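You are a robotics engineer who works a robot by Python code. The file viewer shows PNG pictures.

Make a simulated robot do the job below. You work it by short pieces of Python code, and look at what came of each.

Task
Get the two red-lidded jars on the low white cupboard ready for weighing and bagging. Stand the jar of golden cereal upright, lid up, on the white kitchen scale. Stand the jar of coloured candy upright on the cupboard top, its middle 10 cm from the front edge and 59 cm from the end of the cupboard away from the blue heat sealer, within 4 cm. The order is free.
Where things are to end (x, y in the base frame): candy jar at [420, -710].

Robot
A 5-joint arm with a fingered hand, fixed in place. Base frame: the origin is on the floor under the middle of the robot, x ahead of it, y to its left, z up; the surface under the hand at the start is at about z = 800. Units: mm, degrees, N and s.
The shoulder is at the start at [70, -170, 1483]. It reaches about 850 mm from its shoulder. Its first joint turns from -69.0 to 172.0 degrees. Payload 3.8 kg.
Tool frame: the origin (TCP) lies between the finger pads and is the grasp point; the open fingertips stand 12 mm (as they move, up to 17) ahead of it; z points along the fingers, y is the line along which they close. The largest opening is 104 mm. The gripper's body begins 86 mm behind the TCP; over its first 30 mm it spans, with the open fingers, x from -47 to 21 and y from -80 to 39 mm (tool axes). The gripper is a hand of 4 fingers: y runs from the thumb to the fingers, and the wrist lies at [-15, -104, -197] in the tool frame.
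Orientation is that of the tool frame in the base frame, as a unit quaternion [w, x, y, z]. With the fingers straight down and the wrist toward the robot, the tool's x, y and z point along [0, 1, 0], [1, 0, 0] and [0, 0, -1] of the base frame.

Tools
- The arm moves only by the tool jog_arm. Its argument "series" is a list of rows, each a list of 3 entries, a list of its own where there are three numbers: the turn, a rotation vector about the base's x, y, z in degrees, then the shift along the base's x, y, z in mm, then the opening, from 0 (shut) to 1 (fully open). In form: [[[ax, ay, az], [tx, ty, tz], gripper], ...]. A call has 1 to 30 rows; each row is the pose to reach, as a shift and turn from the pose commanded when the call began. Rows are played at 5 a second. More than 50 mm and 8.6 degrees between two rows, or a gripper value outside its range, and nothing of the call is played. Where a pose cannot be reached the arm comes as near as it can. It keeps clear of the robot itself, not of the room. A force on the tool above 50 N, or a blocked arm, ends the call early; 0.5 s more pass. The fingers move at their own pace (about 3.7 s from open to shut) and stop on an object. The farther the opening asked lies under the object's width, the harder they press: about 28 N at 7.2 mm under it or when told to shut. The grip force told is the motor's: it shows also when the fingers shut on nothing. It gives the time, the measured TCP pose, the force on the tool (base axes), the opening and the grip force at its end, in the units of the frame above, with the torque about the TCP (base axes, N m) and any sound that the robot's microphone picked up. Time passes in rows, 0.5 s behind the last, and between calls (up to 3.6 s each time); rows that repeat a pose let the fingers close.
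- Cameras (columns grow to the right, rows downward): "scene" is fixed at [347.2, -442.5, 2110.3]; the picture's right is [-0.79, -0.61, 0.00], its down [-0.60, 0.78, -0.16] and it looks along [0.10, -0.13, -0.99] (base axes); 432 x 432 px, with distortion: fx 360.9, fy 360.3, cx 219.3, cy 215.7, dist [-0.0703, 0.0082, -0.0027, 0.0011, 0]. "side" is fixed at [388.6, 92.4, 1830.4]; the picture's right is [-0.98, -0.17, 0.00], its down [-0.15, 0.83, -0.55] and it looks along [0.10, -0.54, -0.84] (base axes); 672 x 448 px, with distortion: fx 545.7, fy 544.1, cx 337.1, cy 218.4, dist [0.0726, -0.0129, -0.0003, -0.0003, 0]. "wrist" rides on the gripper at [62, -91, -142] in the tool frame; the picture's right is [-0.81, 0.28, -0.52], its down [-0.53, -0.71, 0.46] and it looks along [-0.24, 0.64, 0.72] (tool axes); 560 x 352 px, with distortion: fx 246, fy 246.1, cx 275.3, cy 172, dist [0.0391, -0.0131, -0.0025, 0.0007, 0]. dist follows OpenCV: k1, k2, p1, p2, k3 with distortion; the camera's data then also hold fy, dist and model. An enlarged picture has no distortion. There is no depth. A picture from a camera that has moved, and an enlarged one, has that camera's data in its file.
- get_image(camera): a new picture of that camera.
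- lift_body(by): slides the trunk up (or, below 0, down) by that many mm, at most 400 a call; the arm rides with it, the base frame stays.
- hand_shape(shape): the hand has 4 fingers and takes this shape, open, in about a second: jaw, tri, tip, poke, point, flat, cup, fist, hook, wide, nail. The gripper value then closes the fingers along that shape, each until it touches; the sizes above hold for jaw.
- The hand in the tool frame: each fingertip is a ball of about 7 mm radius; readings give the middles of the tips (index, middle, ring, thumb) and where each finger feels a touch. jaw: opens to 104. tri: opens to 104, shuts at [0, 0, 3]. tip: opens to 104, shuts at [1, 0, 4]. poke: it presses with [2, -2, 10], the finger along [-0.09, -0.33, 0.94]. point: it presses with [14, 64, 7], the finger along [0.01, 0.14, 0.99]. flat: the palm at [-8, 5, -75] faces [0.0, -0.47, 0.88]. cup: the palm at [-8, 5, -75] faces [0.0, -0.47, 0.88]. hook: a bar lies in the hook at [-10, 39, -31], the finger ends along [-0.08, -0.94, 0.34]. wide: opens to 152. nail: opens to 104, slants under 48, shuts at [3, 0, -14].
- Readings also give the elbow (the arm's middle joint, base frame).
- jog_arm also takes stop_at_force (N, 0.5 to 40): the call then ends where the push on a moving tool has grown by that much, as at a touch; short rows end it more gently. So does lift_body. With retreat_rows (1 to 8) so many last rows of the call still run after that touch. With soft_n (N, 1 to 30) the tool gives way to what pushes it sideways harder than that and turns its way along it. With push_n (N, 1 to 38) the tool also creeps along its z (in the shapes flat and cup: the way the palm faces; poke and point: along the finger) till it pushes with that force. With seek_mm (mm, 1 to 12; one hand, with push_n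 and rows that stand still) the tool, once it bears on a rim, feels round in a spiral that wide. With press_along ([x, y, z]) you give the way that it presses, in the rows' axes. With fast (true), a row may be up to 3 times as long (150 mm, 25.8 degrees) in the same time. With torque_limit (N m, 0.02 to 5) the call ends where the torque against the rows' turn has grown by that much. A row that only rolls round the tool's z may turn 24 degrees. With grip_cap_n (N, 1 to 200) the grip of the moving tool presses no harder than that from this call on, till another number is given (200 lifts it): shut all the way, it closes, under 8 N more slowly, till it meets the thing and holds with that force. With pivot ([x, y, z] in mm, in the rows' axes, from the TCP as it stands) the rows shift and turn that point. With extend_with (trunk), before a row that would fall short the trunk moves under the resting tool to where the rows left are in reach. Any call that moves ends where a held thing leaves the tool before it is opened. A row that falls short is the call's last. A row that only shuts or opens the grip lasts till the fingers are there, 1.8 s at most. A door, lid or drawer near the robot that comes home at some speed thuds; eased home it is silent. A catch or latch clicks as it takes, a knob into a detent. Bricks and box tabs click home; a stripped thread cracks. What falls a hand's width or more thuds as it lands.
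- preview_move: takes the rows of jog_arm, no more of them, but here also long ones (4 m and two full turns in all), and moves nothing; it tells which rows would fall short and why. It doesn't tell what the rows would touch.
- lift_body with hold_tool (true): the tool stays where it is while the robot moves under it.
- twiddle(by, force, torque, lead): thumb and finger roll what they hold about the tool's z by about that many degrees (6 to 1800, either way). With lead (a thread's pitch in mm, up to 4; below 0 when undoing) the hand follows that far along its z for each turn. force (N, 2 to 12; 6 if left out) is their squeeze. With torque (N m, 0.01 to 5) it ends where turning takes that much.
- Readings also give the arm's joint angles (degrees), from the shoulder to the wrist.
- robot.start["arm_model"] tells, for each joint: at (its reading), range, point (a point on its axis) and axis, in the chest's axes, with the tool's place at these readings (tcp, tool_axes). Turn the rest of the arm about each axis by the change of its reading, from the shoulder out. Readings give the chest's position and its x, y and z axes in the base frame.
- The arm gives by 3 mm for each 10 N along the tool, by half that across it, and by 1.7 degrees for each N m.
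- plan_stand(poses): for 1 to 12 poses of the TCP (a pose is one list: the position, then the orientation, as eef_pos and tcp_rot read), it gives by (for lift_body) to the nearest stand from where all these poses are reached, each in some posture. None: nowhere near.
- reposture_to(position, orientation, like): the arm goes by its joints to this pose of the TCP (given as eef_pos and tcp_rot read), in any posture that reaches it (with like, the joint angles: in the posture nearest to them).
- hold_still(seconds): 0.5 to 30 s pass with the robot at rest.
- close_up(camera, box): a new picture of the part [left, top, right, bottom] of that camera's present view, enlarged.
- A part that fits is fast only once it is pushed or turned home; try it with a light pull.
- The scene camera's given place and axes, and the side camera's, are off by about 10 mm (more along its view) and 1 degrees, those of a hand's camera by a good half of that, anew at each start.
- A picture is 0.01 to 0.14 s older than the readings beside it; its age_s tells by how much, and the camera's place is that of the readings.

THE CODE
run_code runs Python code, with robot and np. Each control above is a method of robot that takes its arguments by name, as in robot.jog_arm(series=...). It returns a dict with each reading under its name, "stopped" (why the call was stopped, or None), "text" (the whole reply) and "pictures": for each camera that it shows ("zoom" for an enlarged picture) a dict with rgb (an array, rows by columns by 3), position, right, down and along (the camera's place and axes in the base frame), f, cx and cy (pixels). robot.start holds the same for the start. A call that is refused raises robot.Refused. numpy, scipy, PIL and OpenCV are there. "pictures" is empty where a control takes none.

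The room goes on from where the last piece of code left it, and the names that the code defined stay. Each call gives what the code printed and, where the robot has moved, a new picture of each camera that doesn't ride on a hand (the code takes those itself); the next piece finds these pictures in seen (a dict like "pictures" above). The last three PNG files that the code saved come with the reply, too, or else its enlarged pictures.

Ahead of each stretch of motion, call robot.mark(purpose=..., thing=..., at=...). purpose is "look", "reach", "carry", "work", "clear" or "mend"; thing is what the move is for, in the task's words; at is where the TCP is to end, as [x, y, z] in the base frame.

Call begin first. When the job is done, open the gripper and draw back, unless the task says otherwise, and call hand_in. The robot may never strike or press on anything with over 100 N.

Request:
begin()

```text
The code runs in /workdir/runs/start0.
clock: 0.0
eef_pos: [502.2, -533.6, 1152.7]
tcp_rot: [0.0, 0.708, 0.707, 0.0]
contact_force: [-0.7, 1.0, 0.1]
wrist_torque: [0.01, 0.0, 0.04]
finger_gap: 103.5
gripper_force: 0.0
shape: jaw
fingertips: [[5.8, 57.7, 2.7], [-11.3, 59.0, 4.8], [-27.0, 59.5, -0.4], [0.7, -59.2, 1.7]]
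joint angles: [-53.0, 115.6, 0.0, 79.5, 0.0, 10.5, 115.6]
elbow: [204.9, -475.6, 1547.7]
trunk travel left (down, up): [-935.0, 5.0]
chest position: [0.4, -0.1, 1482.9]
chest axes: [[1.0, 0.0, 0.0], [0.0, 1.0, 0.0003], [0.0, -0.0003, 1.0]]
at 0 s; pictures: scene, side
```

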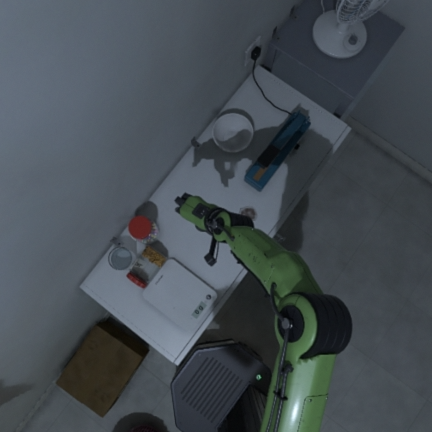

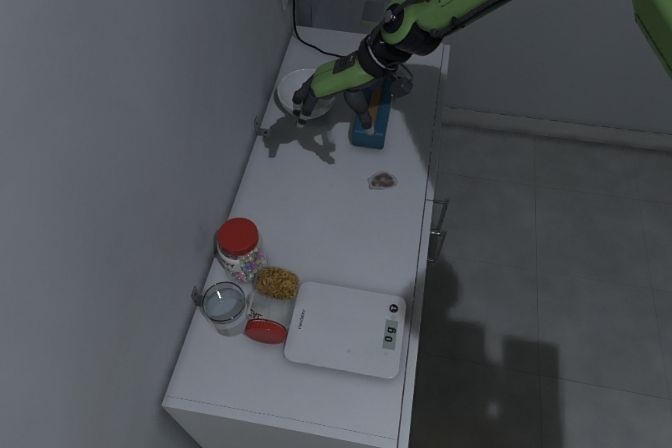

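```python
print(robot.start.keys())
print(robot.start['arm_model'])
for k,v in robot.start['pictures'].items():
    print(k,{a:(b if a!='rgb' else b.shape) for a,b in v.items()})
z1=robot.close_up(camera='side',box=[180,200,330,360])
z2=robot.close_up(camera='scene',box=[95,200,225,330])
z3=robot.get_image(camera='wrist')
from PIL import Image
for n,z in (('z1',z1),('z2',z2),('z3',z3)):
    for k,v in z['pictures'].items():
        print(k,{a:(b if a!='rgb' else b.shape) for a,b in v.items()})
        Image.fromarray(v['rgb']).save(n+'.png')
```

```text
dict_keys(['stopped', 'text', 'clock', 'eef_pos', 'tcp_rot', 'contact_force', 'wrist_torque', 'finger_gap', 'gripper_force', 'shape', 'fingertips', 'joint angles', 'elbow', 'trunk travel left (down, up)', 'chest position', 'chest axes', 'pictures', 'arm_model'])
{'at': [-52.99, 115.64, 0.0, 79.51, 0.0, 10.49, 115.64], 'range': [[-66.0, 170.0], [-23.0, 147.0], [0.0, 0.0], [2.0, 144.0], [0.0, 0.0], [-115.0, 115.0], [-172.0, 172.0]], 'point': [[69.9, -100.0, 0.1], [69.9, -169.1, 0.1], [105.1, -260.9, 26.7], [205.1, -475.2, 65.0], [271.3, -516.4, 10.0], [397.6, -548.1, -132.2], [430.7, -548.1, -176.1]], 'axis': [[0.0, -1.0, 0.0003], [-0.602, 0.0002, 0.7985], [0.0, 0.0, 0.0], [0.7198, 0.4329, 0.5426], [0.0, 0.0, 0.0], [0.7198, 0.4329, 0.5426], [0.602, -0.0002, -0.7985]], 'slides': [False, False, False, False, False, False, False], 'tcp': [502.1, -533.1, -329.4], 'tool_axes': [[0.0, 1.0, -0.0003], [1.0, 0.0, 0.0002], [0.0002, -0.0003, -1.0]]}
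scene {'position': array([ 347.2, -442.5, 2110.3]), 'right': array([-0.7902, -0.6128,  0.    ]), 'down': array([-0.6045,  0.7794, -0.1646]), 'along': array([ 0.1009, -0.1301, -0.9864]), 'f': 360.9, 'cx': 219.3, 'cy': 215.7, 'fy': 360.3, 'dist': array([-0.0703,  0.0082, -0.0027,  0.0011,  0.    ]), 'model': 'radial', 'age_s': 0.037, 'rgb': (432, 432, 3)}
wrist {'position': array([ 412.3, -471.9, 1296. ]), 'right': array([ 0.276 , -0.8098,  0.5176]), 'down': array([-0.7122, -0.534 , -0.4556]), 'along': array([ 0.6455, -0.2429, -0.7242]), 'f': 246.0, 'cx': 275.3, 'cy': 172.0, 'fy': 246.1, 'dist': array([ 0.0391, -0.0131, -0.0025,  0.0007,  0.    ]), 'model': 'radial', 'age_s': 0.024, 'rgb': (352, 560, 3)}
side {'position': array([ 388.6,   92.4, 1830.4]), 'right': array([-0.9847, -0.1745,  0.    ]), 'down': array([-0.1463,  0.8255, -0.5451]), 'along': array([ 0.0951, -0.5367, -0.8384]), 'f': 545.7, 'cx': 337.1, 'cy': 218.4, 'fy': 544.1, 'dist': array([ 0.0726, -0.0129, -0.0003, -0.0003,  0.    ]), 'model': 'radial', 'age_s': 0.017, 'rgb': (448, 672, 3)}
zoom {'position': array([ 388.6,   92.4, 1830.4]), 'right': array([-0.9847, -0.1745,  0.    ]), 'down': array([-0.1463,  0.8255, -0.5451]), 'along': array([ 0.0951, -0.5367, -0.8384]), 'f': 1529.4, 'cx': 564.5, 'cy': 51.7, 'age_s': 0.017, 'rgb': (448, 672, 3)}
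zoom {'position': array([ 347.2, -442.5, 2110.3]), 'right': array([-0.7902, -0.6128,  0.    ]), 'down': array([-0.6045,  0.7794, -0.1646]), 'along': array([ 0.1009, -0.1301, -0.9864]), 'f': 1176.2, 'cx': 413.1, 'cy': 51.3, 'age_s': 0.037, 'rgb': (432, 432, 3)}
wrist {'position': array([ 412.3, -471.9, 1296. ]), 'right': array([ 0.276 , -0.8098,  0.5176]), 'down': array([-0.7122, -0.534 , -0.4556]), 'along': array([ 0.6455, -0.2429, -0.7242]), 'f': 246.0, 'cx': 275.3, 'cy': 172.0, 'fy': 246.1, 'dist': array([ 0.0391, -0.0131, -0.0025,  0.0007,  0.    ]), 'model': 'radial', 'age_s': 0.024, 'rgb': (352, 560, 3)}
at 0 s; pictures: z1.png, z2.png, z3.png
```

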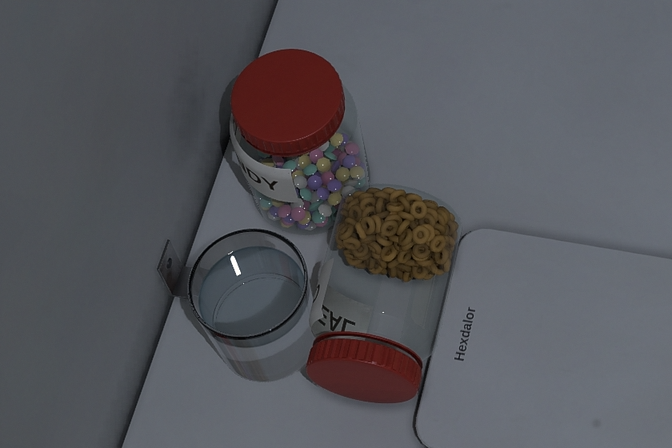

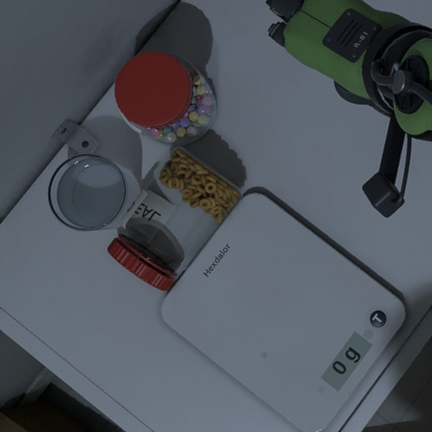

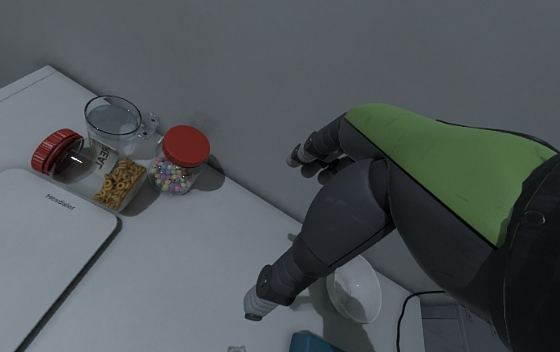

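```python
import cv2
def cu(cam,box,name=None,scale=2):
    z=robot.close_up(camera=cam,box=box)['pictures']['zoom']
    if name:
        im=Image.fromarray(z['rgb']); 
        a=np.asarray(im).astype(float)/255
        a=np.clip(a**0.8*1.35,0,1)
        im=Image.fromarray((a*255).astype(np.uint8))
        im=im.resize((im.width*scale,im.height*scale),Image.BICUBIC); im.save(name+'.png')
    return z
def ray(c,u,v):
    K=np.array([[c['f'],0,c['cx']],[0,c.get('fy',c['f']),c['cy']],[0,0,1.]])
    d=c.get('dist',None)
    if d is None: d=np.zeros(5)
    p=cv2.undistortPoints(np.array([[[u,v]]],float),K,np.array(d,float))[0,0]
    r=p[0]*np.array(c['right'])+p[1]*np.array(c['down'])+np.array(c['along'])
    return np.array(c['position'],float),r/np.linalg.norm(r)
def onz(c,u,v,z):
    o,r=ray(c,u,v); return o+r*(z-o[2])/r[2]
def proj(c,P):
    P=np.atleast_2d(np.array(P,float))-np.array(c['position'])
    R=np.array([c['right'],c['down'],c['along']])
    Q=P@R.T
    K=np.array([[c['f'],0,c['cx']],[0,c.get('fy',c['f']),c['cy']],[0,0,1.]])
    d=c.get('dist',None)
    if d is None: d=np.zeros(5)
    return cv2.projectPoints(Q,np.zeros(3),np.zeros(3),K,np.array(d,float))[0][:,0]
def tri(obs):
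    A=np.zeros((3,3));b=np.zeros(3);rs=[]
    for c,u,v in obs:
        o,r=ray(c,u,v);M=np.eye(3)-np.outer(r,r);A+=M;b+=M@o;rs.append((o,M))
    P=np.linalg.solve(A,b)
    return P,[round(float(np.linalg.norm(M@(P-o))),1) for o,M in rs]
np.set_printoptions(precision=1,suppress=True,linewidth=150)
zs=cu('side',[185,210,315,355],'a')
zc=cu('scene',[100,208,185,293],'b')
zw=cu('wrist',[20,85,230,225],'c')
```

```text
at 0 s; pictures: a.png, b.png, c.png
```

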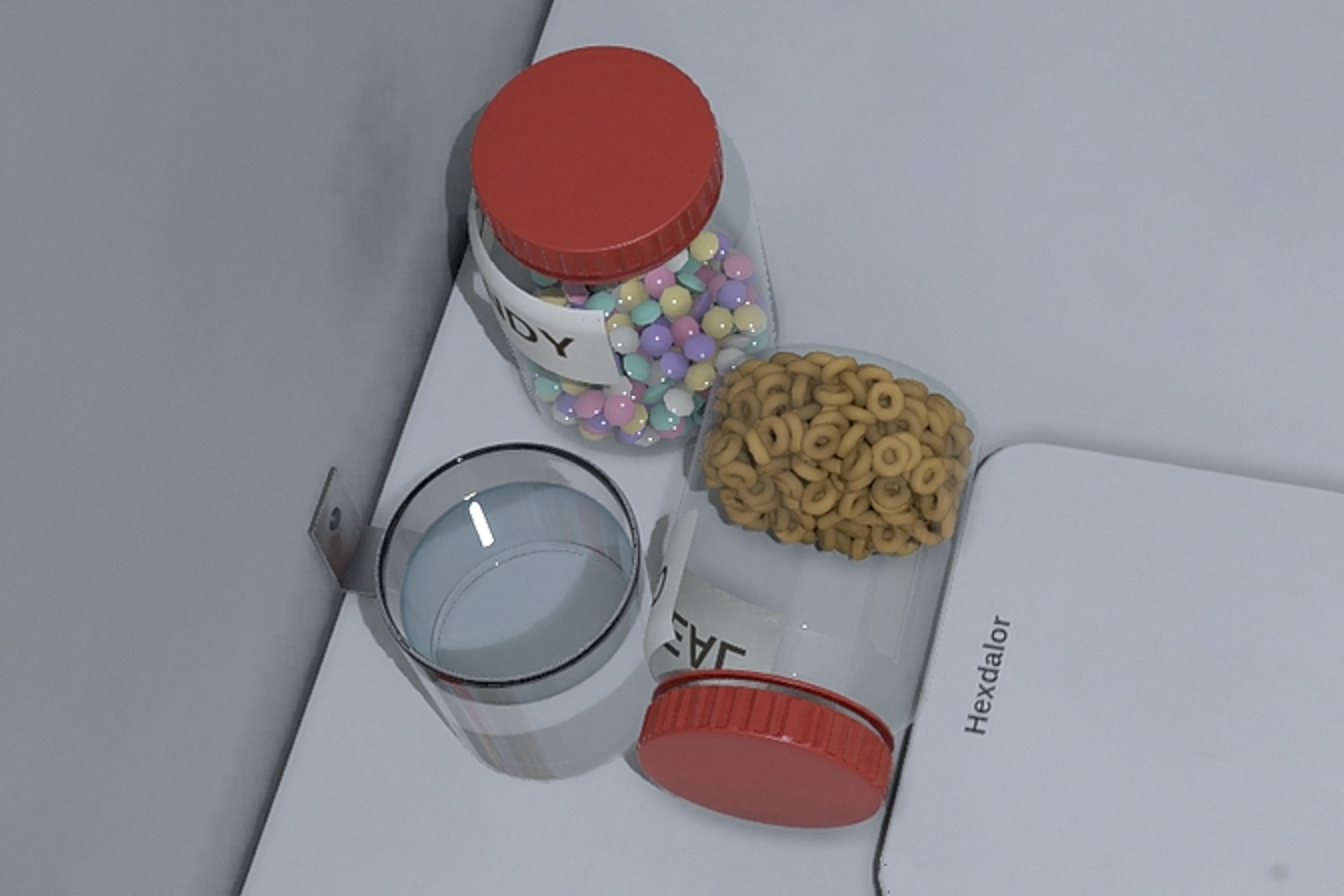

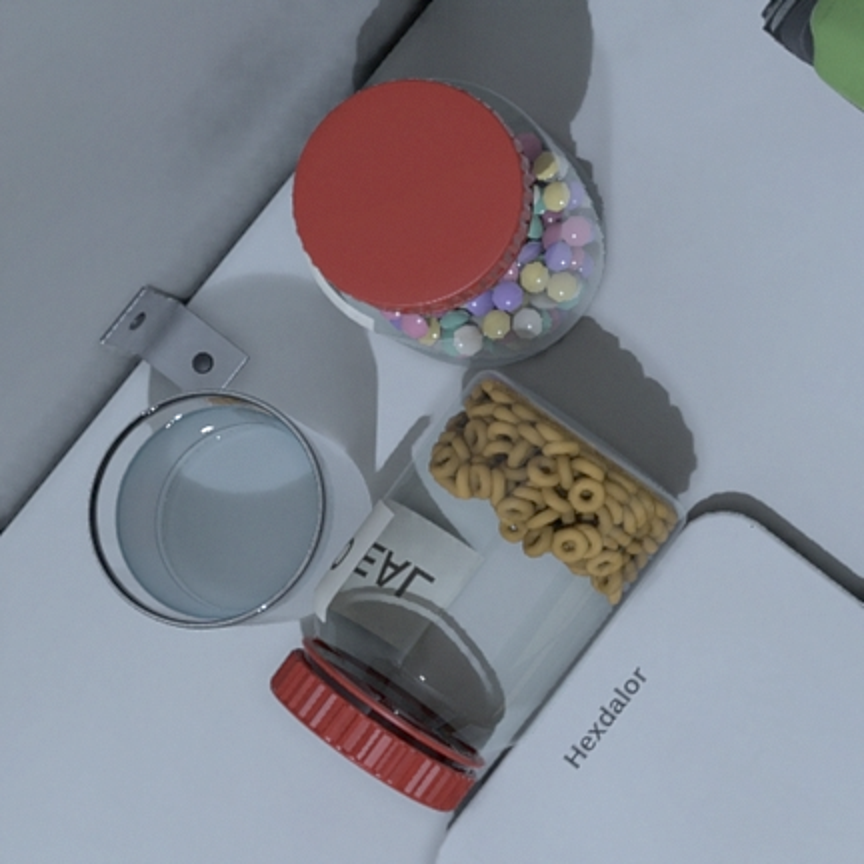

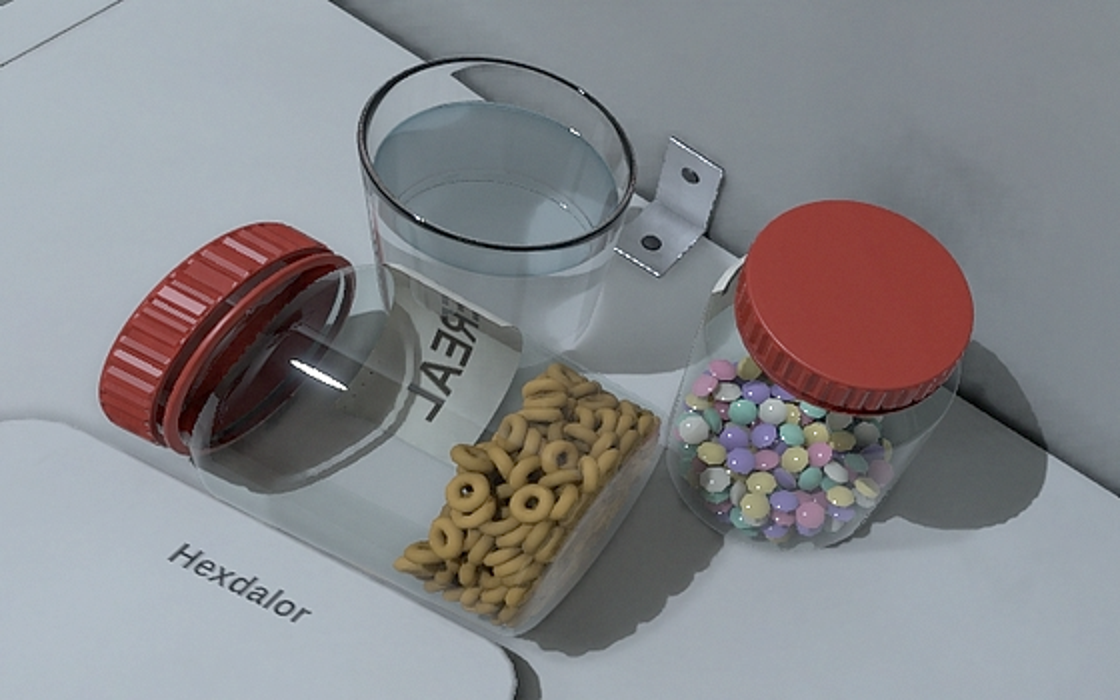

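```python
zw2=cu('wrist',[20,118,116,178],'a')
zw3=cu('wrist',[125,120,245,200],'b')
zs2=cu('side',[230,305,302,353],'c')
```

```text
at 0 s; pictures: a.png, b.png, c.png
```

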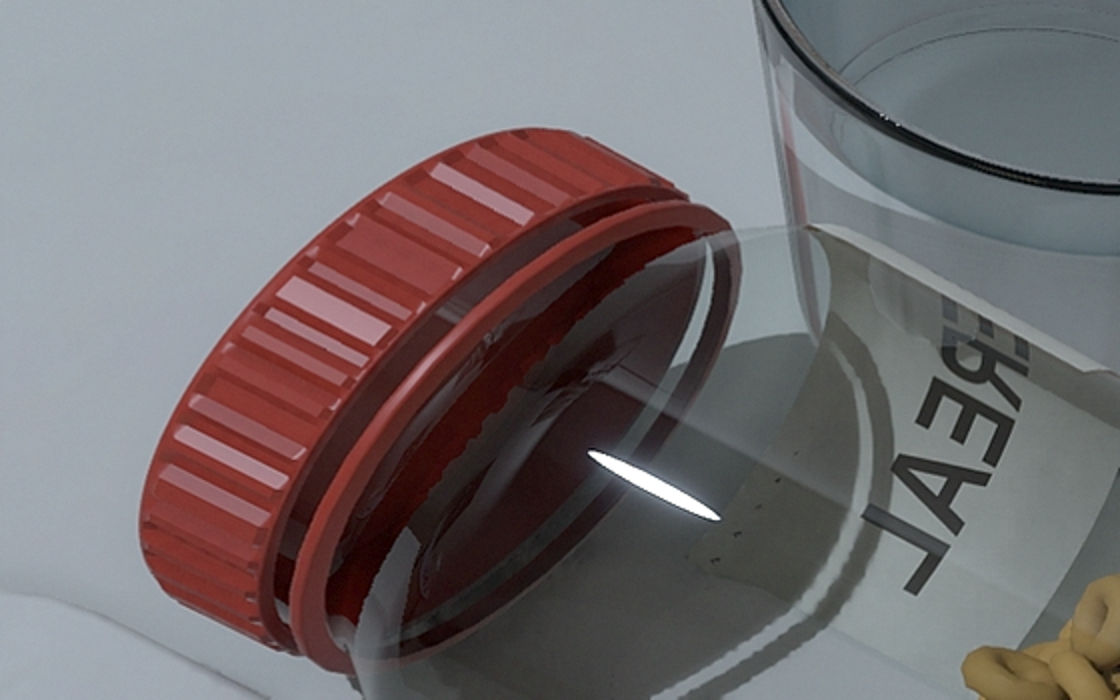

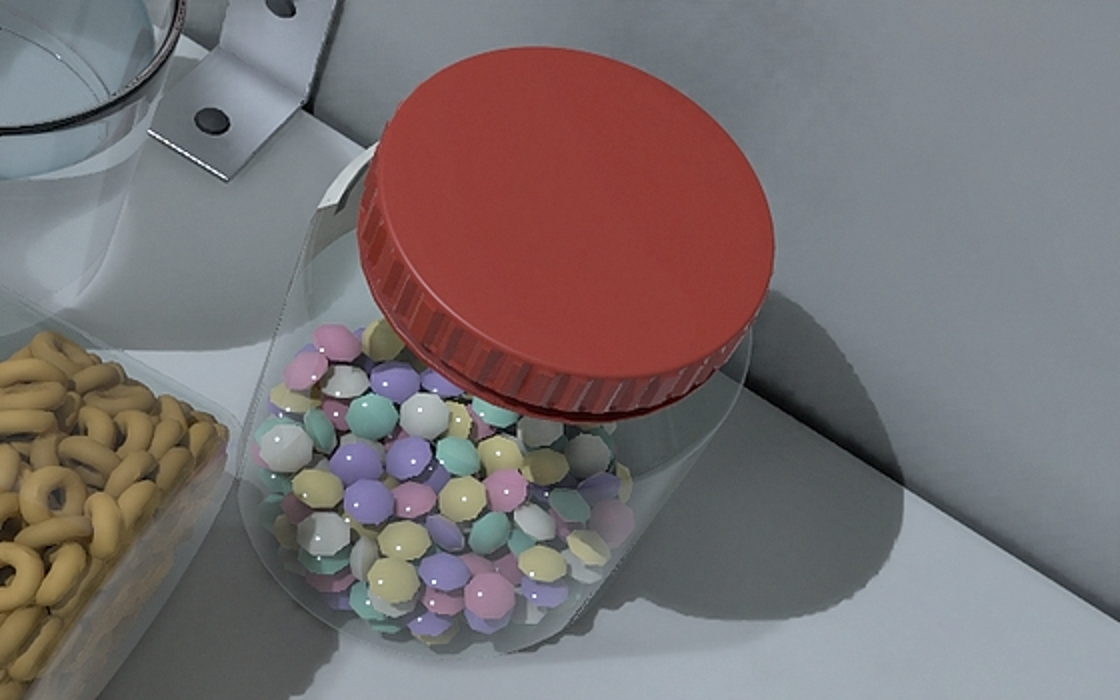

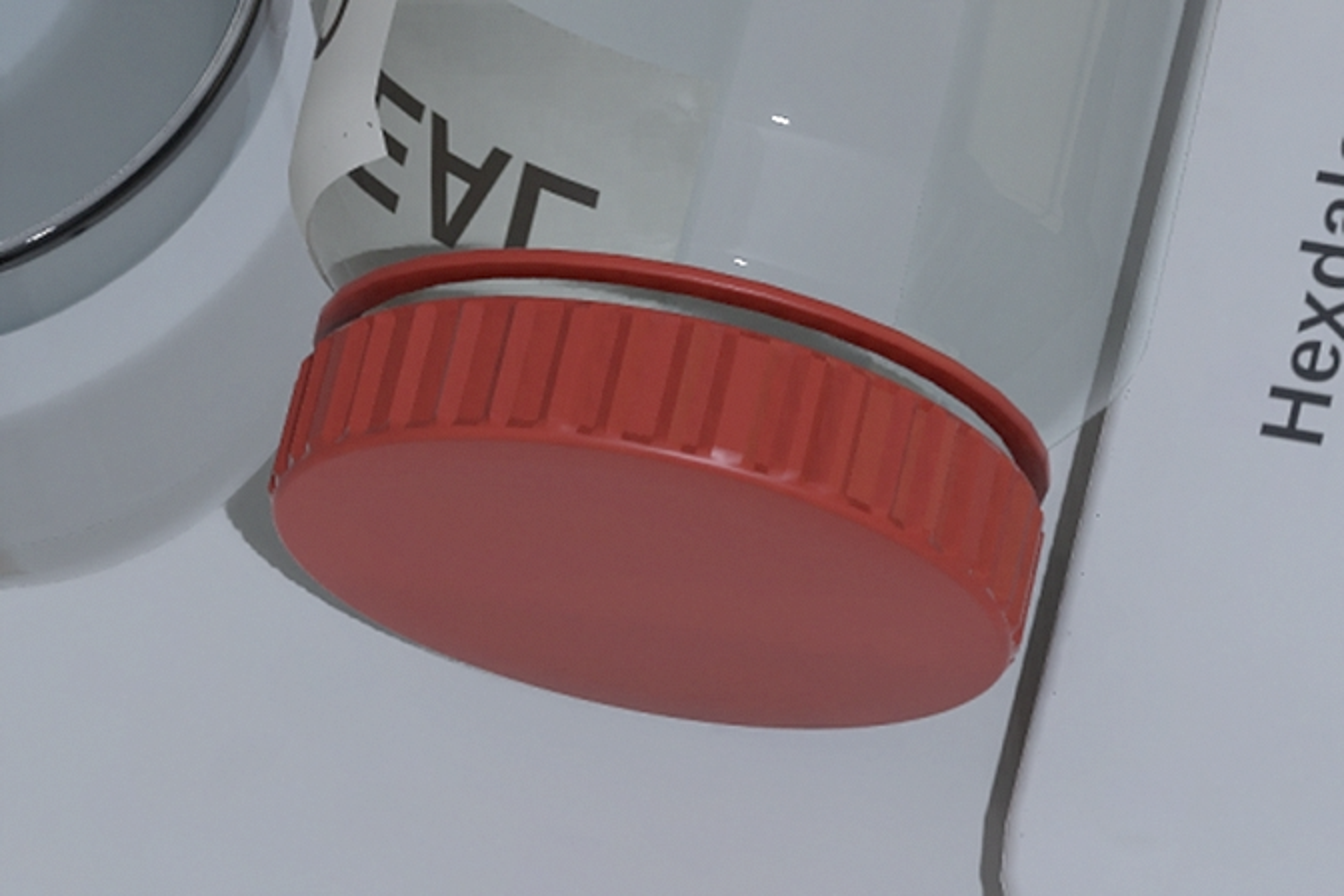

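```python
zs3=cu('side',[150,258,435,448],'a')
zc3=cu('scene',[72,220,232,380],'b')
zw4=cu('wrist',[0,50,300,352],'c')
```

```text
at 0 s; pictures: a.png, b.png, c.png
```

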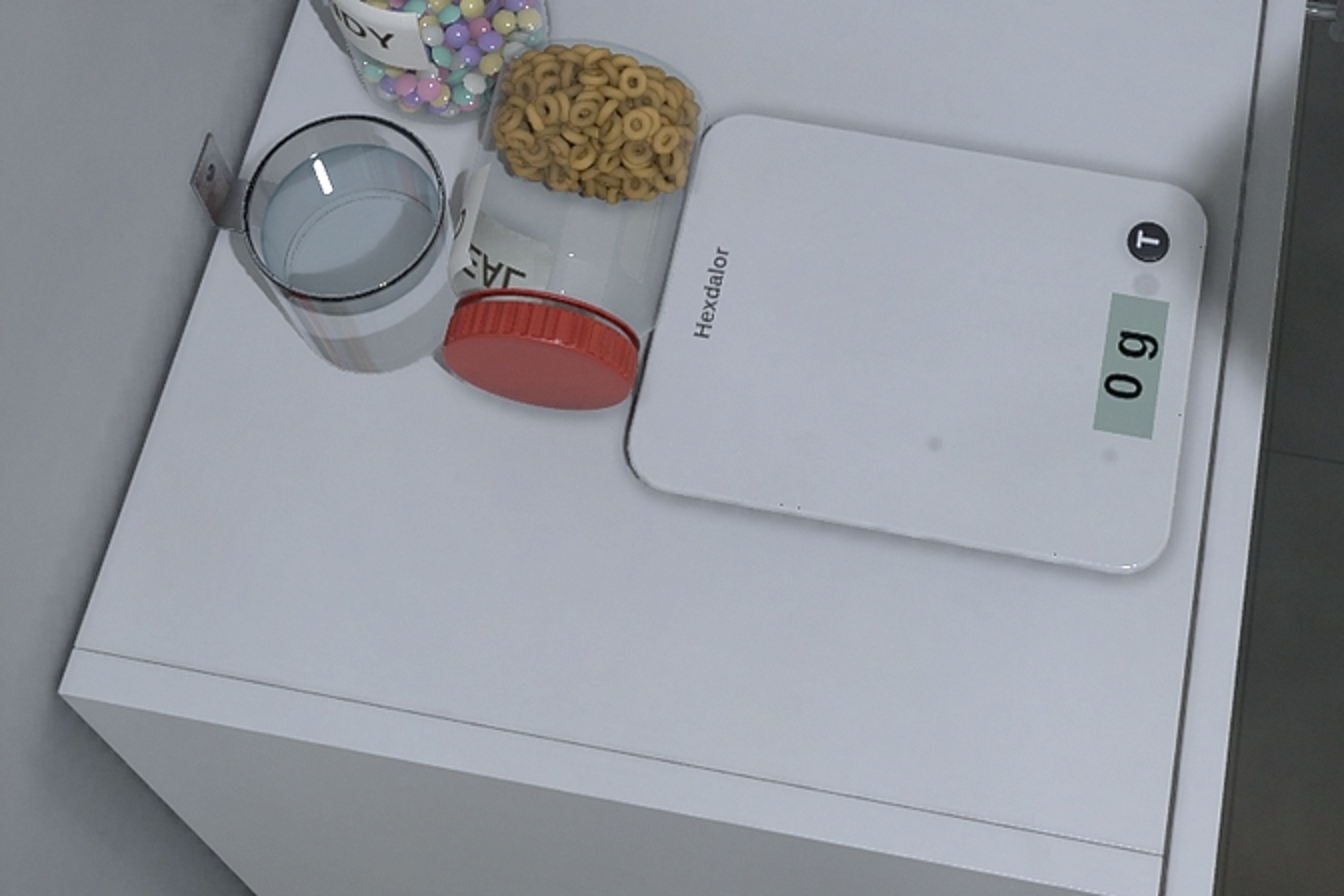

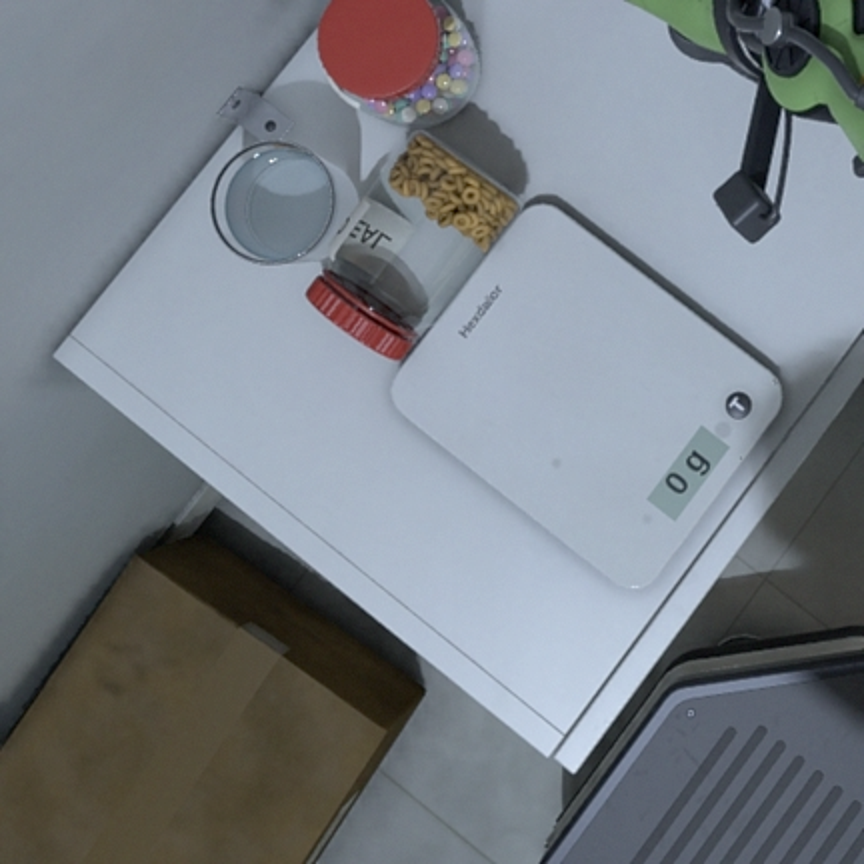

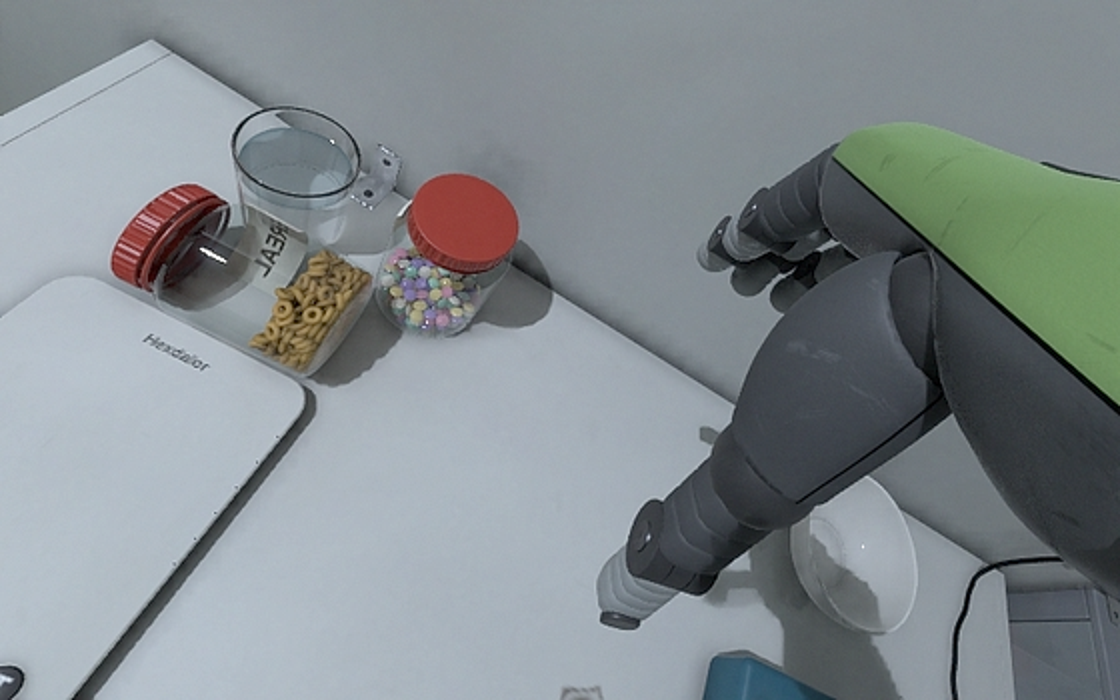

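```python
zs4=cu('side',[240,20,460,210],'a')
zc4=cu('scene',[165,55,355,245],'b')
zs5=cu('side',[340,150,430,210],'c')
```

```text
at 0 s; pictures: a.png, b.png, c.png
```

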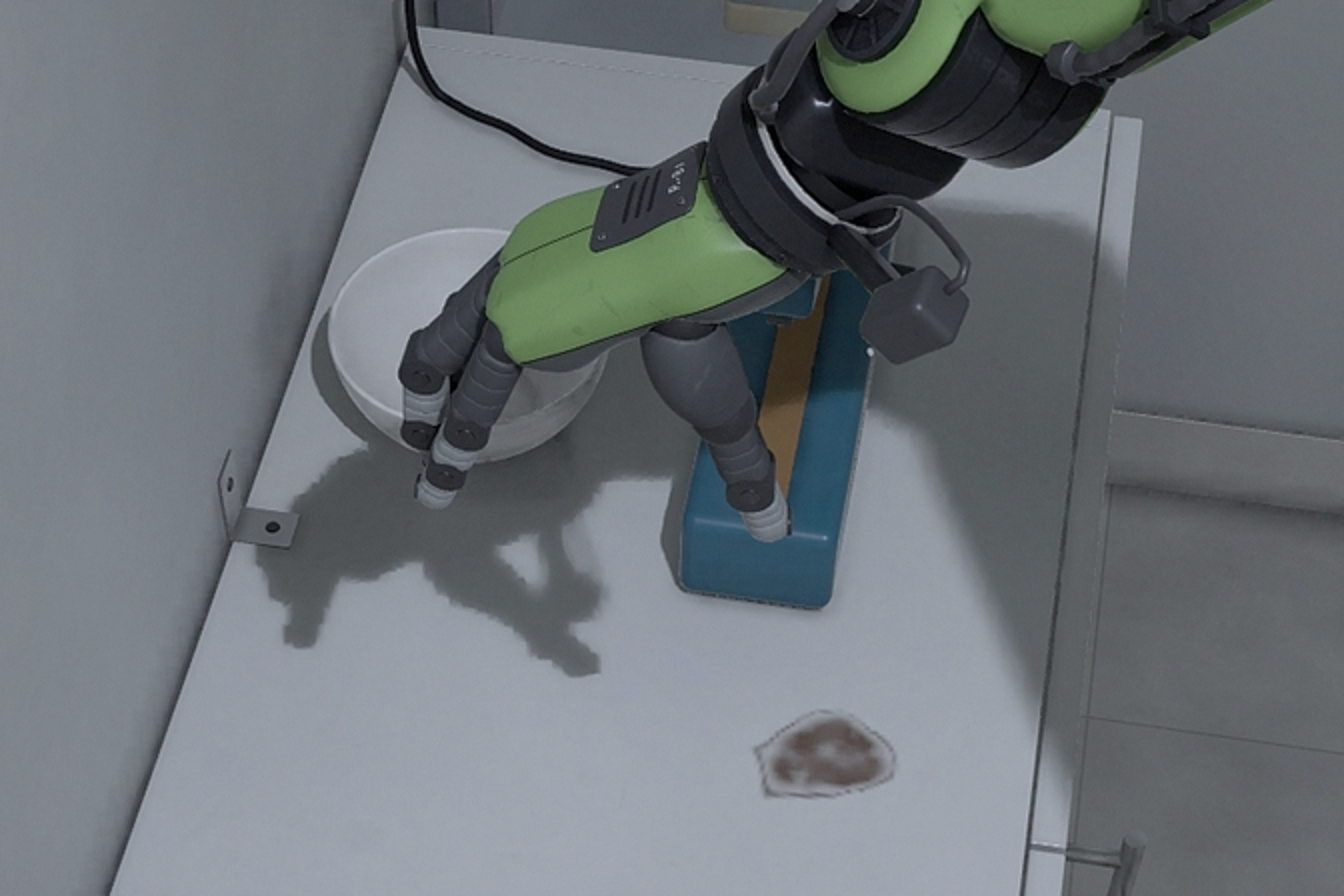

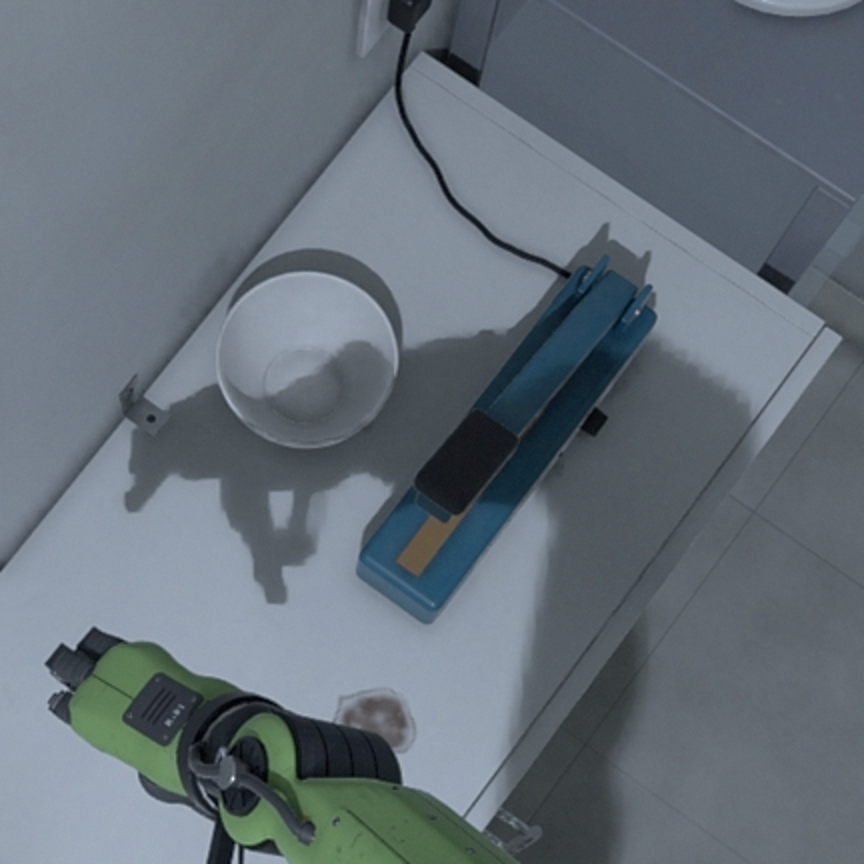

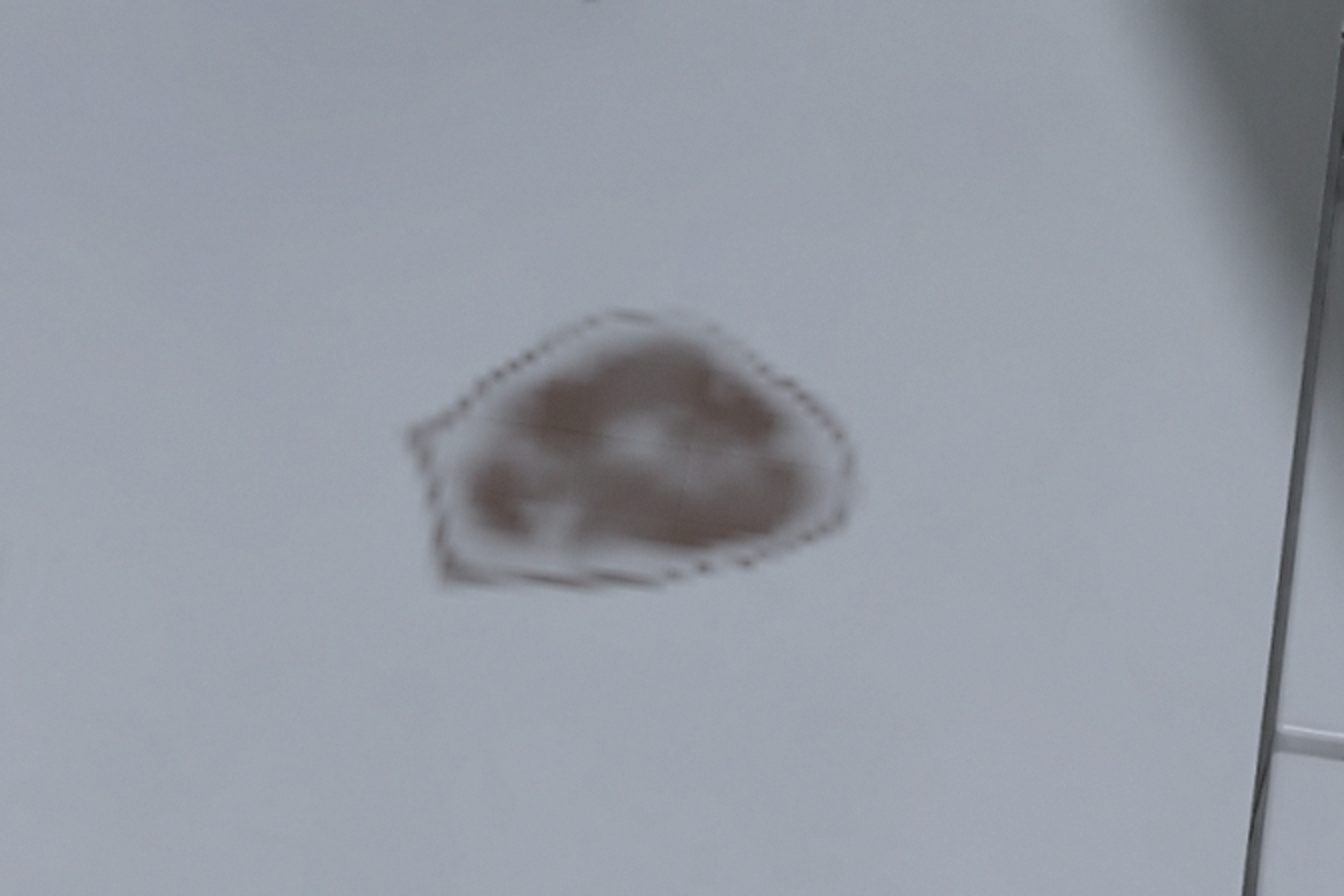

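```python
from scipy.spatial.transform import Rotation as Rot
from scipy.optimize import least_squares
def q2R(q): return Rot.from_quat([q[1],q[2],q[3],q[0]]).as_matrix()
def R2q(R):
    q=Rot.from_matrix(R).as_quat(); return [float(q[3]),float(q[0]),float(q[1]),float(q[2])]
def h(u,v): return ((u+.5)/2-.5,(v+.5)/2-.5)
for z in (zs,zs2,zs3,zs4,zs5): z['cam']='side'
for z in (zc,zc3,zc4): z['cam']='scene'
for z in (zw,zw2,zw3,zw4): z['cam']='wrist'
L={
'cornerB':[(zs3,59,692),(zc3,54,355),(zw4,152,39)],
'lineB':[(zs3,75,648),(zc3,70,336),(zw4,173,52)],
'lineF':[(zs3,1164,855),(zc3,566,735)],
'T':[(zs3,1148,242),(zc3,738,405)],
'd1':[(zs3,1112,292),(zc3,703,425)],
'd2':[(zs3,1169,303),(zc3,729,447)],
'd3':[(zs3,1151,439),(zc3,674,521)],
'd4':[(zs3,1093,429),(zc3,647,499)],
'spot':[(zs3,934,443),(zc3,556,463)],
'scrW':[(zs,335,519),(zc,138,320),(zw,690,176)],
'scrT':[(zc,202,362),(zw,651,242)],
'br1':[(zs,332,467),(zc,146,286),(zw,723,168)],
'br2':[(zs,308,531),(zc,101,342),(zw,673,137)],
'H':[(zs,976,725),(zc,577,757),(zw,181,556)],
'r1':[(zs,885,400),(zc,586,495),(zw,531,503)],
'r2':[(zs,893,455),(zc,570,545),(zw,467,492)],
'scr2':[(zs4,273,527),(zc4,151,418)],
'farB':[(zs4,418,27),(zc4,422,52)],
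'farF':[(zs4,1142,120),(zc4,842,337)],
'farG':[(zs4,1110,111),(zc4,826,322)],
}
p0=np.array(robot.start['eef_pos']);R0=q2R(robot.start['tcp_rot']);ft=np.array(robot.start['fingertips'])
tips=p0+ft@R0.T
print(tips)
print(proj(zs4,tips)*2+.5); print(proj(zw4,tips)*2+.5)
for k,o in L.items(): print(k,*tri([(c,*h(u,v)) for c,u,v in o]))
```

```text
[[ 559.9 -527.9 1150. ]
 [ 561.2 -545.  1147.9]
 [ 561.7 -560.7 1153.1]
 [ 443.  -532.8 1151. ]]
[[441.  468. ]
 [447.8 436.9]
 [454.8 395.1]
 [769.4 498.7]]
[[700.  259.5]
 [733.4 284.1]
 [773.8 298.9]
 [600.4 600.2]]
cornerB [ 740.3 -110.7  806.1] [6.4, 23.1, 18.8]
lineB [ 740.  -127.7  806.4] [6.3, 23.4, 19.4]
lineF [ 304.8 -124.   808. ] [14.8, 14.8]
T [ 343.5 -360.8  824.5] [11.9, 11.9]
d1 [ 354.7 -336.2  824.3] [12.7, 12.7]
d2 [ 331.5 -335.7  823.8] [12.1, 12.1]
d3 [ 331.5 -276.2  825.5] [12.7, 12.7]
d4 [ 354.6 -276.1  825.8] [13.0, 13.0]
spot [ 416.4 -257.6  831.1] [12.8, 12.8]
scrW [ 739.5 -320.2  839.9] [7.0, 19.2, 17.5]
scrT [ 700.3 -328.5  848.4] [16.8, 16.8]
br1 [ 740.6 -331.8  855. ] [7.4, 18.8, 17.1]
br2 [ 741.2 -308.7  853.9] [7.2, 20.1, 18.0]
H [ 525.8 -293.4  815.1] [6.0, 20.9, 15.6]
r1 [ 568.4 -371.4  880.9] [5.5, 18.9, 16.1]
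r2 [ 562.9 -354.8  876.6] [4.9, 19.2, 16.4]
scr2 [ 714.2 -775.1  816.5] [6.7, 6.7]
farB [  732.2 -1187.5   811.7] [2.5, 2.5]
farF [  290.4 -1207.7   789.1] [3.7, 3.7]
farG [  309.7 -1209.    791.9] [4.2, 4.2]
at 0 s; pictures: none, as the robot has not moved
```

```python
zs6=cu('side',[280,65,385,135],'a'); zs6['cam']='side'
zc5=cu('scene',[168,185,252,269],'b'); zc5['cam']='scene'
zw5=cu('wrist',[200,130,400,335],'c'); zw5['cam']='wrist'
print(proj(zs6,tips)*2+.5);print(proj(zc5,tips)*2+.5); print(proj(zw5,tips)*2+.5)
print(proj(zc5,zw['position'])*2+.5, proj(zs4,zw['position'])*2+.5)
```

```text
[[ 271.   699.1]
 [ 289.4  615.1]
 [ 308.4  502.3]
 [1158.1  782.1]]
[[ 91.4 175.4]
 [128.9 124.4]
 [162.5  73.4]
 [450.2 428.1]]
[[518.4 110.1]
 [567.4 146.3]
 [626.7 168. ]
 [372.2 610.2]]
[[376.1 641. ]] [[869.8 324. ]]
at 0 s; pictures: a.png, b.png, c.png
```

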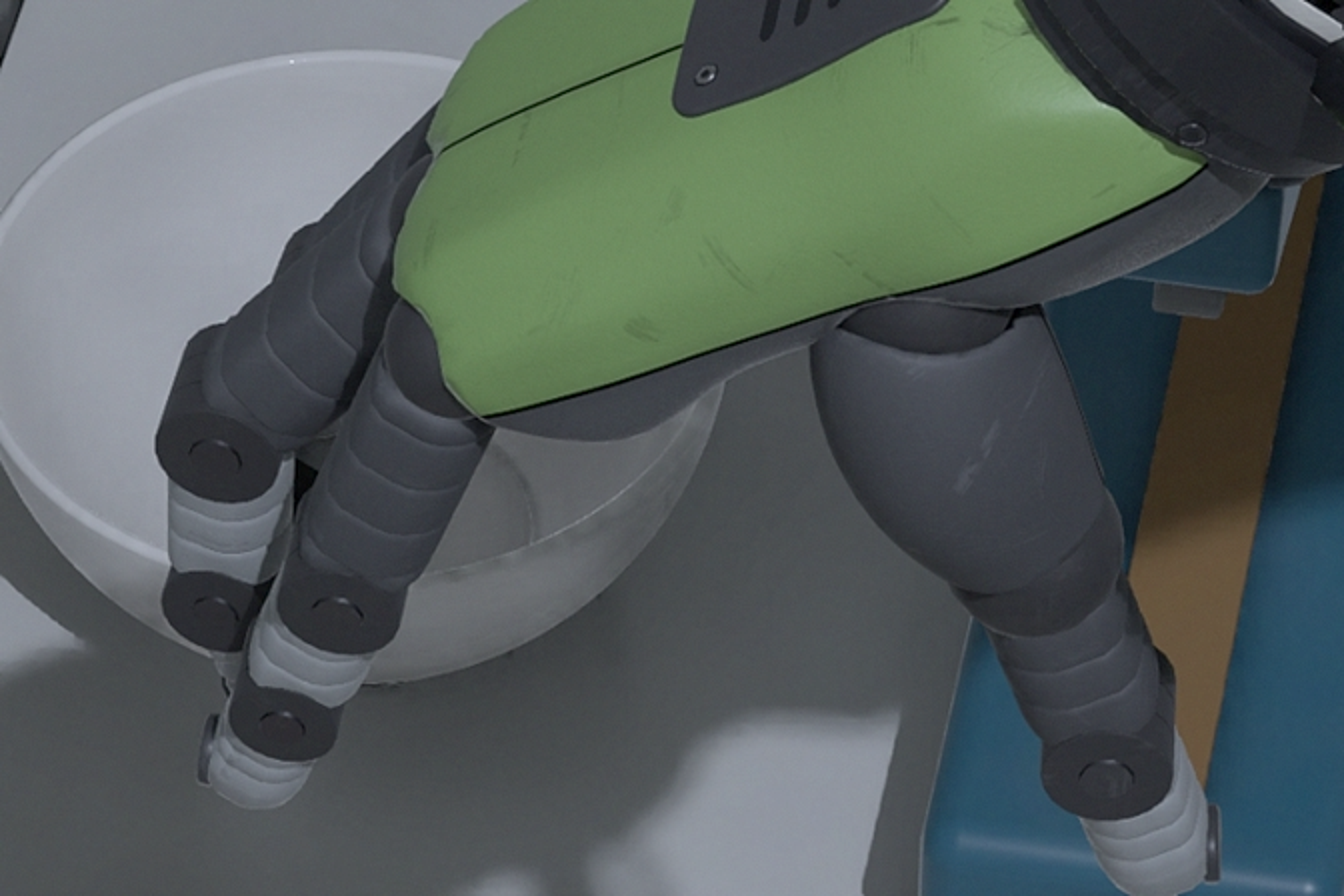

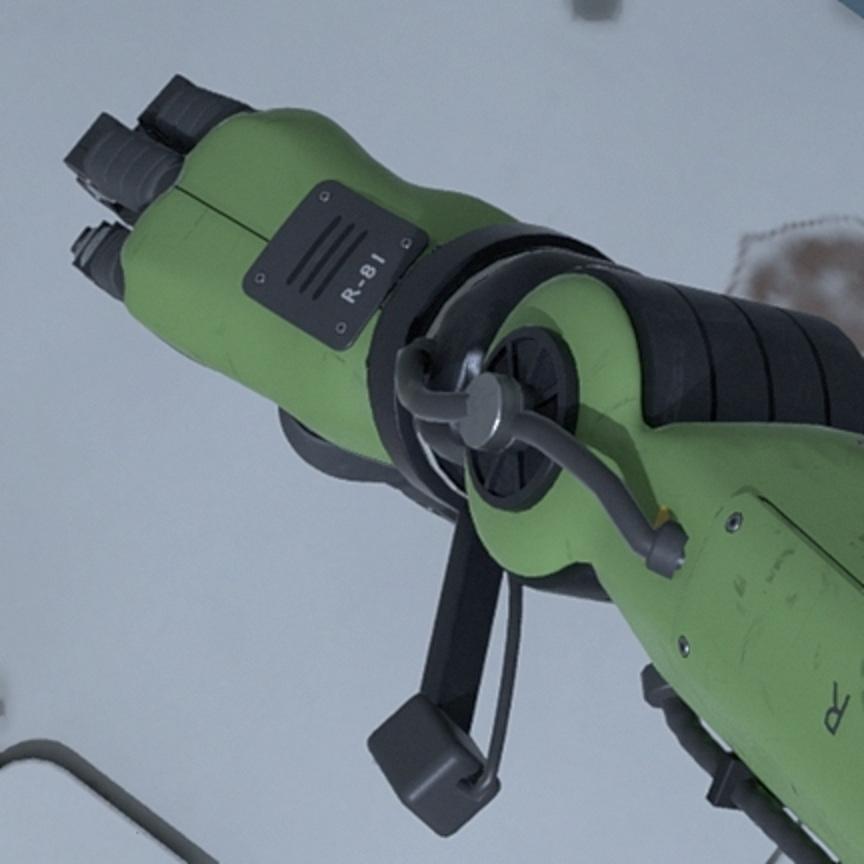

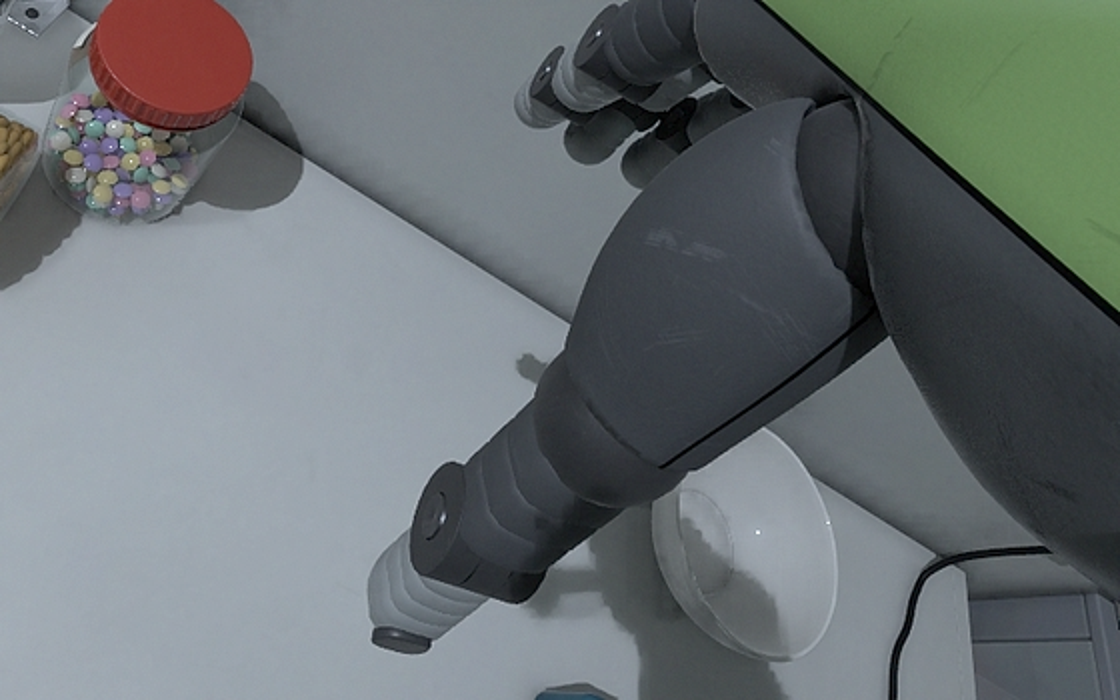

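```python
L['p1']=[(zs6,705,75),(zc5,260,278)]
L['p2']=[(zs4,617,186),(zc5,324,197)]
L['p3']=[(zs4,697,155),(zc5,406,243)]
L['p4']=[(zs4,682,201),(zc5,341,328)]
L['farB']=[(zs4,418,27),(zc4,422,52),(zw5,965,572)]
anch=[(zs6,258,762,tips[0]),(zs6,1152,845,tips[3]),(zw5,540,102,tips[0]),(zw5,591,138,tips[1]),(zw5,650,162,tips[2]),(zw5,408,595,tips[3])]
cams=['scene','side','wrist']
def corr(c,x):
    i=cams.index(c['cam']); d=x[6*i:6*i+6]
    R=np.array([c['right'],c['down'],c['along']]).T
    Rn=R@Rot.from_rotvec(np.radians(d[3:])).as_matrix()
    n=dict(c); n['position']=np.array(c['position'])+R@d[:3]; n['right'],n['down'],n['along']=Rn.T
    return n
def angres(c,u,v,P,sig_mm=None):
    R=np.array([c['right'],c['down'],c['along']]);Q=R@(P-c['position'])
    u,v=h(u,v)
    return np.array([Q[0]-Q[2]*(u-c['cx'])/c['f'],Q[1]-Q[2]*(v-c['cy'])/c['f']])/sig_mm
def BA(L,anch,plane,plane2):
    names=list(L)
    X0=np.concatenate([np.zeros(18),[800,820,15]]+[tri([(c,*h(u,v)) for c,u,v in L[k]])[0] for k in names])
    def f(x):
        r=[]
        for i,s in enumerate((1,1,.55)):
            r+=list(x[6*i:6*i+3]/(np.array([6,6,10])*s))+list(x[6*i+3:6*i+6]/(0.65*s))
        P={k:x[21+3*j:24+3*j] for j,k in enumerate(names)}
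        cc={}
        def C(c):
            if id(c) not in cc: cc[id(c)]=corr(c,x)
            return cc[id(c)]
        for k in names:
            for c,u,v in L[k]: r+=list(angres(C(c),u,v,P[k],0.8))
        for c,u,v,Pp in anch: r+=list(angres(C(c),u,v,Pp,1.0))
        for k in plane: r.append((P[k][2]-x[18])/1.0)
        for k in plane2: r.append((P[k][2]-x[19])/0.7)
        r.append((x[18]-800)/8)
        B=np.array(zw['position'])-x[20]*np.array(zw['along'])
        r+=list(angres(C(zs4),914,313,B,4))+list(angres(C(zc5),433,765,B,4))
        return np.array(r)
    s=least_squares(f,X0,loss='soft_l1')
    cov=np.linalg.inv(s.jac.T@s.jac)
    return s.x,{k:s.x[21+3*j:24+3*j] for j,k in enumerate(names)},s,np.sqrt(np.diag(cov))
plane=['cornerB','lineB','lineF','farB','farG'];plane2=['d1','d2','d3','d4','spot','H']
X,PP,s,sd=BA(L,anch,plane,plane2)
print(s.cost,X[:18].reshape(3,6),X[18:21],sd[18:27])
for k,o in L.items(): print(k,PP[k],tri([(corr(c,X),*h(u,v)) for c,u,v in o])[1])
```

```text
13.950728006436037 [[-0.4 -5.5 10.2  0.8 -0.2  1. ]
 [ 2.2 -5.8  4.9  0.2 -0.  -0.2]
 [-6.7  0.1 -2.4 -0.5  0.2 -0.4]] [798.3 818.1  19.9] [4.3 3.9 4.8 3.6 3.1 4.4 3.5 3.  4.4]
cornerB [ 748.5 -121.1  798.3] [0.3, 0.2, 0.4]
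lineB [ 748.3 -138.2  798.3] [0.3, 0.7, 0.8]
lineF [ 318.  -137.9  798.3] [0.1, 0.1]
T [ 355.1 -375.3  818.6] [0.2, 0.2]
d1 [ 366.5 -350.7  818. ] [0.4, 0.4]
d2 [ 343.3 -349.9  818.1] [0.4, 0.4]
d3 [ 343.7 -290.5  818.1] [0.4, 0.4]
d4 [ 366.8 -290.7  818. ] [0.0, 0.0]
spot [ 429.1 -273.1  818.1] [0.1, 0.1]
scrW [ 748.9 -330.7  829.4] [0.2, 0.1, 0.2]
scrT [ 729.8 -330.   799.6] [0.1, 0.1]
br1 [ 750.1 -342.2  844.4] [0.4, 0.8, 0.5]
br2 [ 750.6 -319.1  843.5] [0.6, 0.9, 0.5]
H [ 530.4 -303.3  818.1] [0.4, 0.5, 0.4]
r1 [ 573.7 -380.6  878.9] [0.1, 0.2, 0.2]
r2 [ 568.  -364.   875.6] [0.5, 0.3, 0.3]
scr2 [ 727.8 -799.9  801.7] [0.1, 0.1]
farB [  743.7 -1217.8   798.4] [0.7, 0.4, 0.4]
farF [  297.  -1215.4   795.6] [0.0, 0.0]
farG [  316.2 -1217.1   798.2] [0.5, 0.5]
p1 [ 501.9 -535.9 1267.3] [0.3, 0.3]
p2 [ 501.4 -559.8 1267.6] [0.1, 0.1]
p3 [ 476.7 -560.3 1283.4] [0.5, 0.5]
p4 [ 476.8 -535.8 1285.8] [0.1, 0.1]
at 0 s; pictures: none, as the robot has not moved
```

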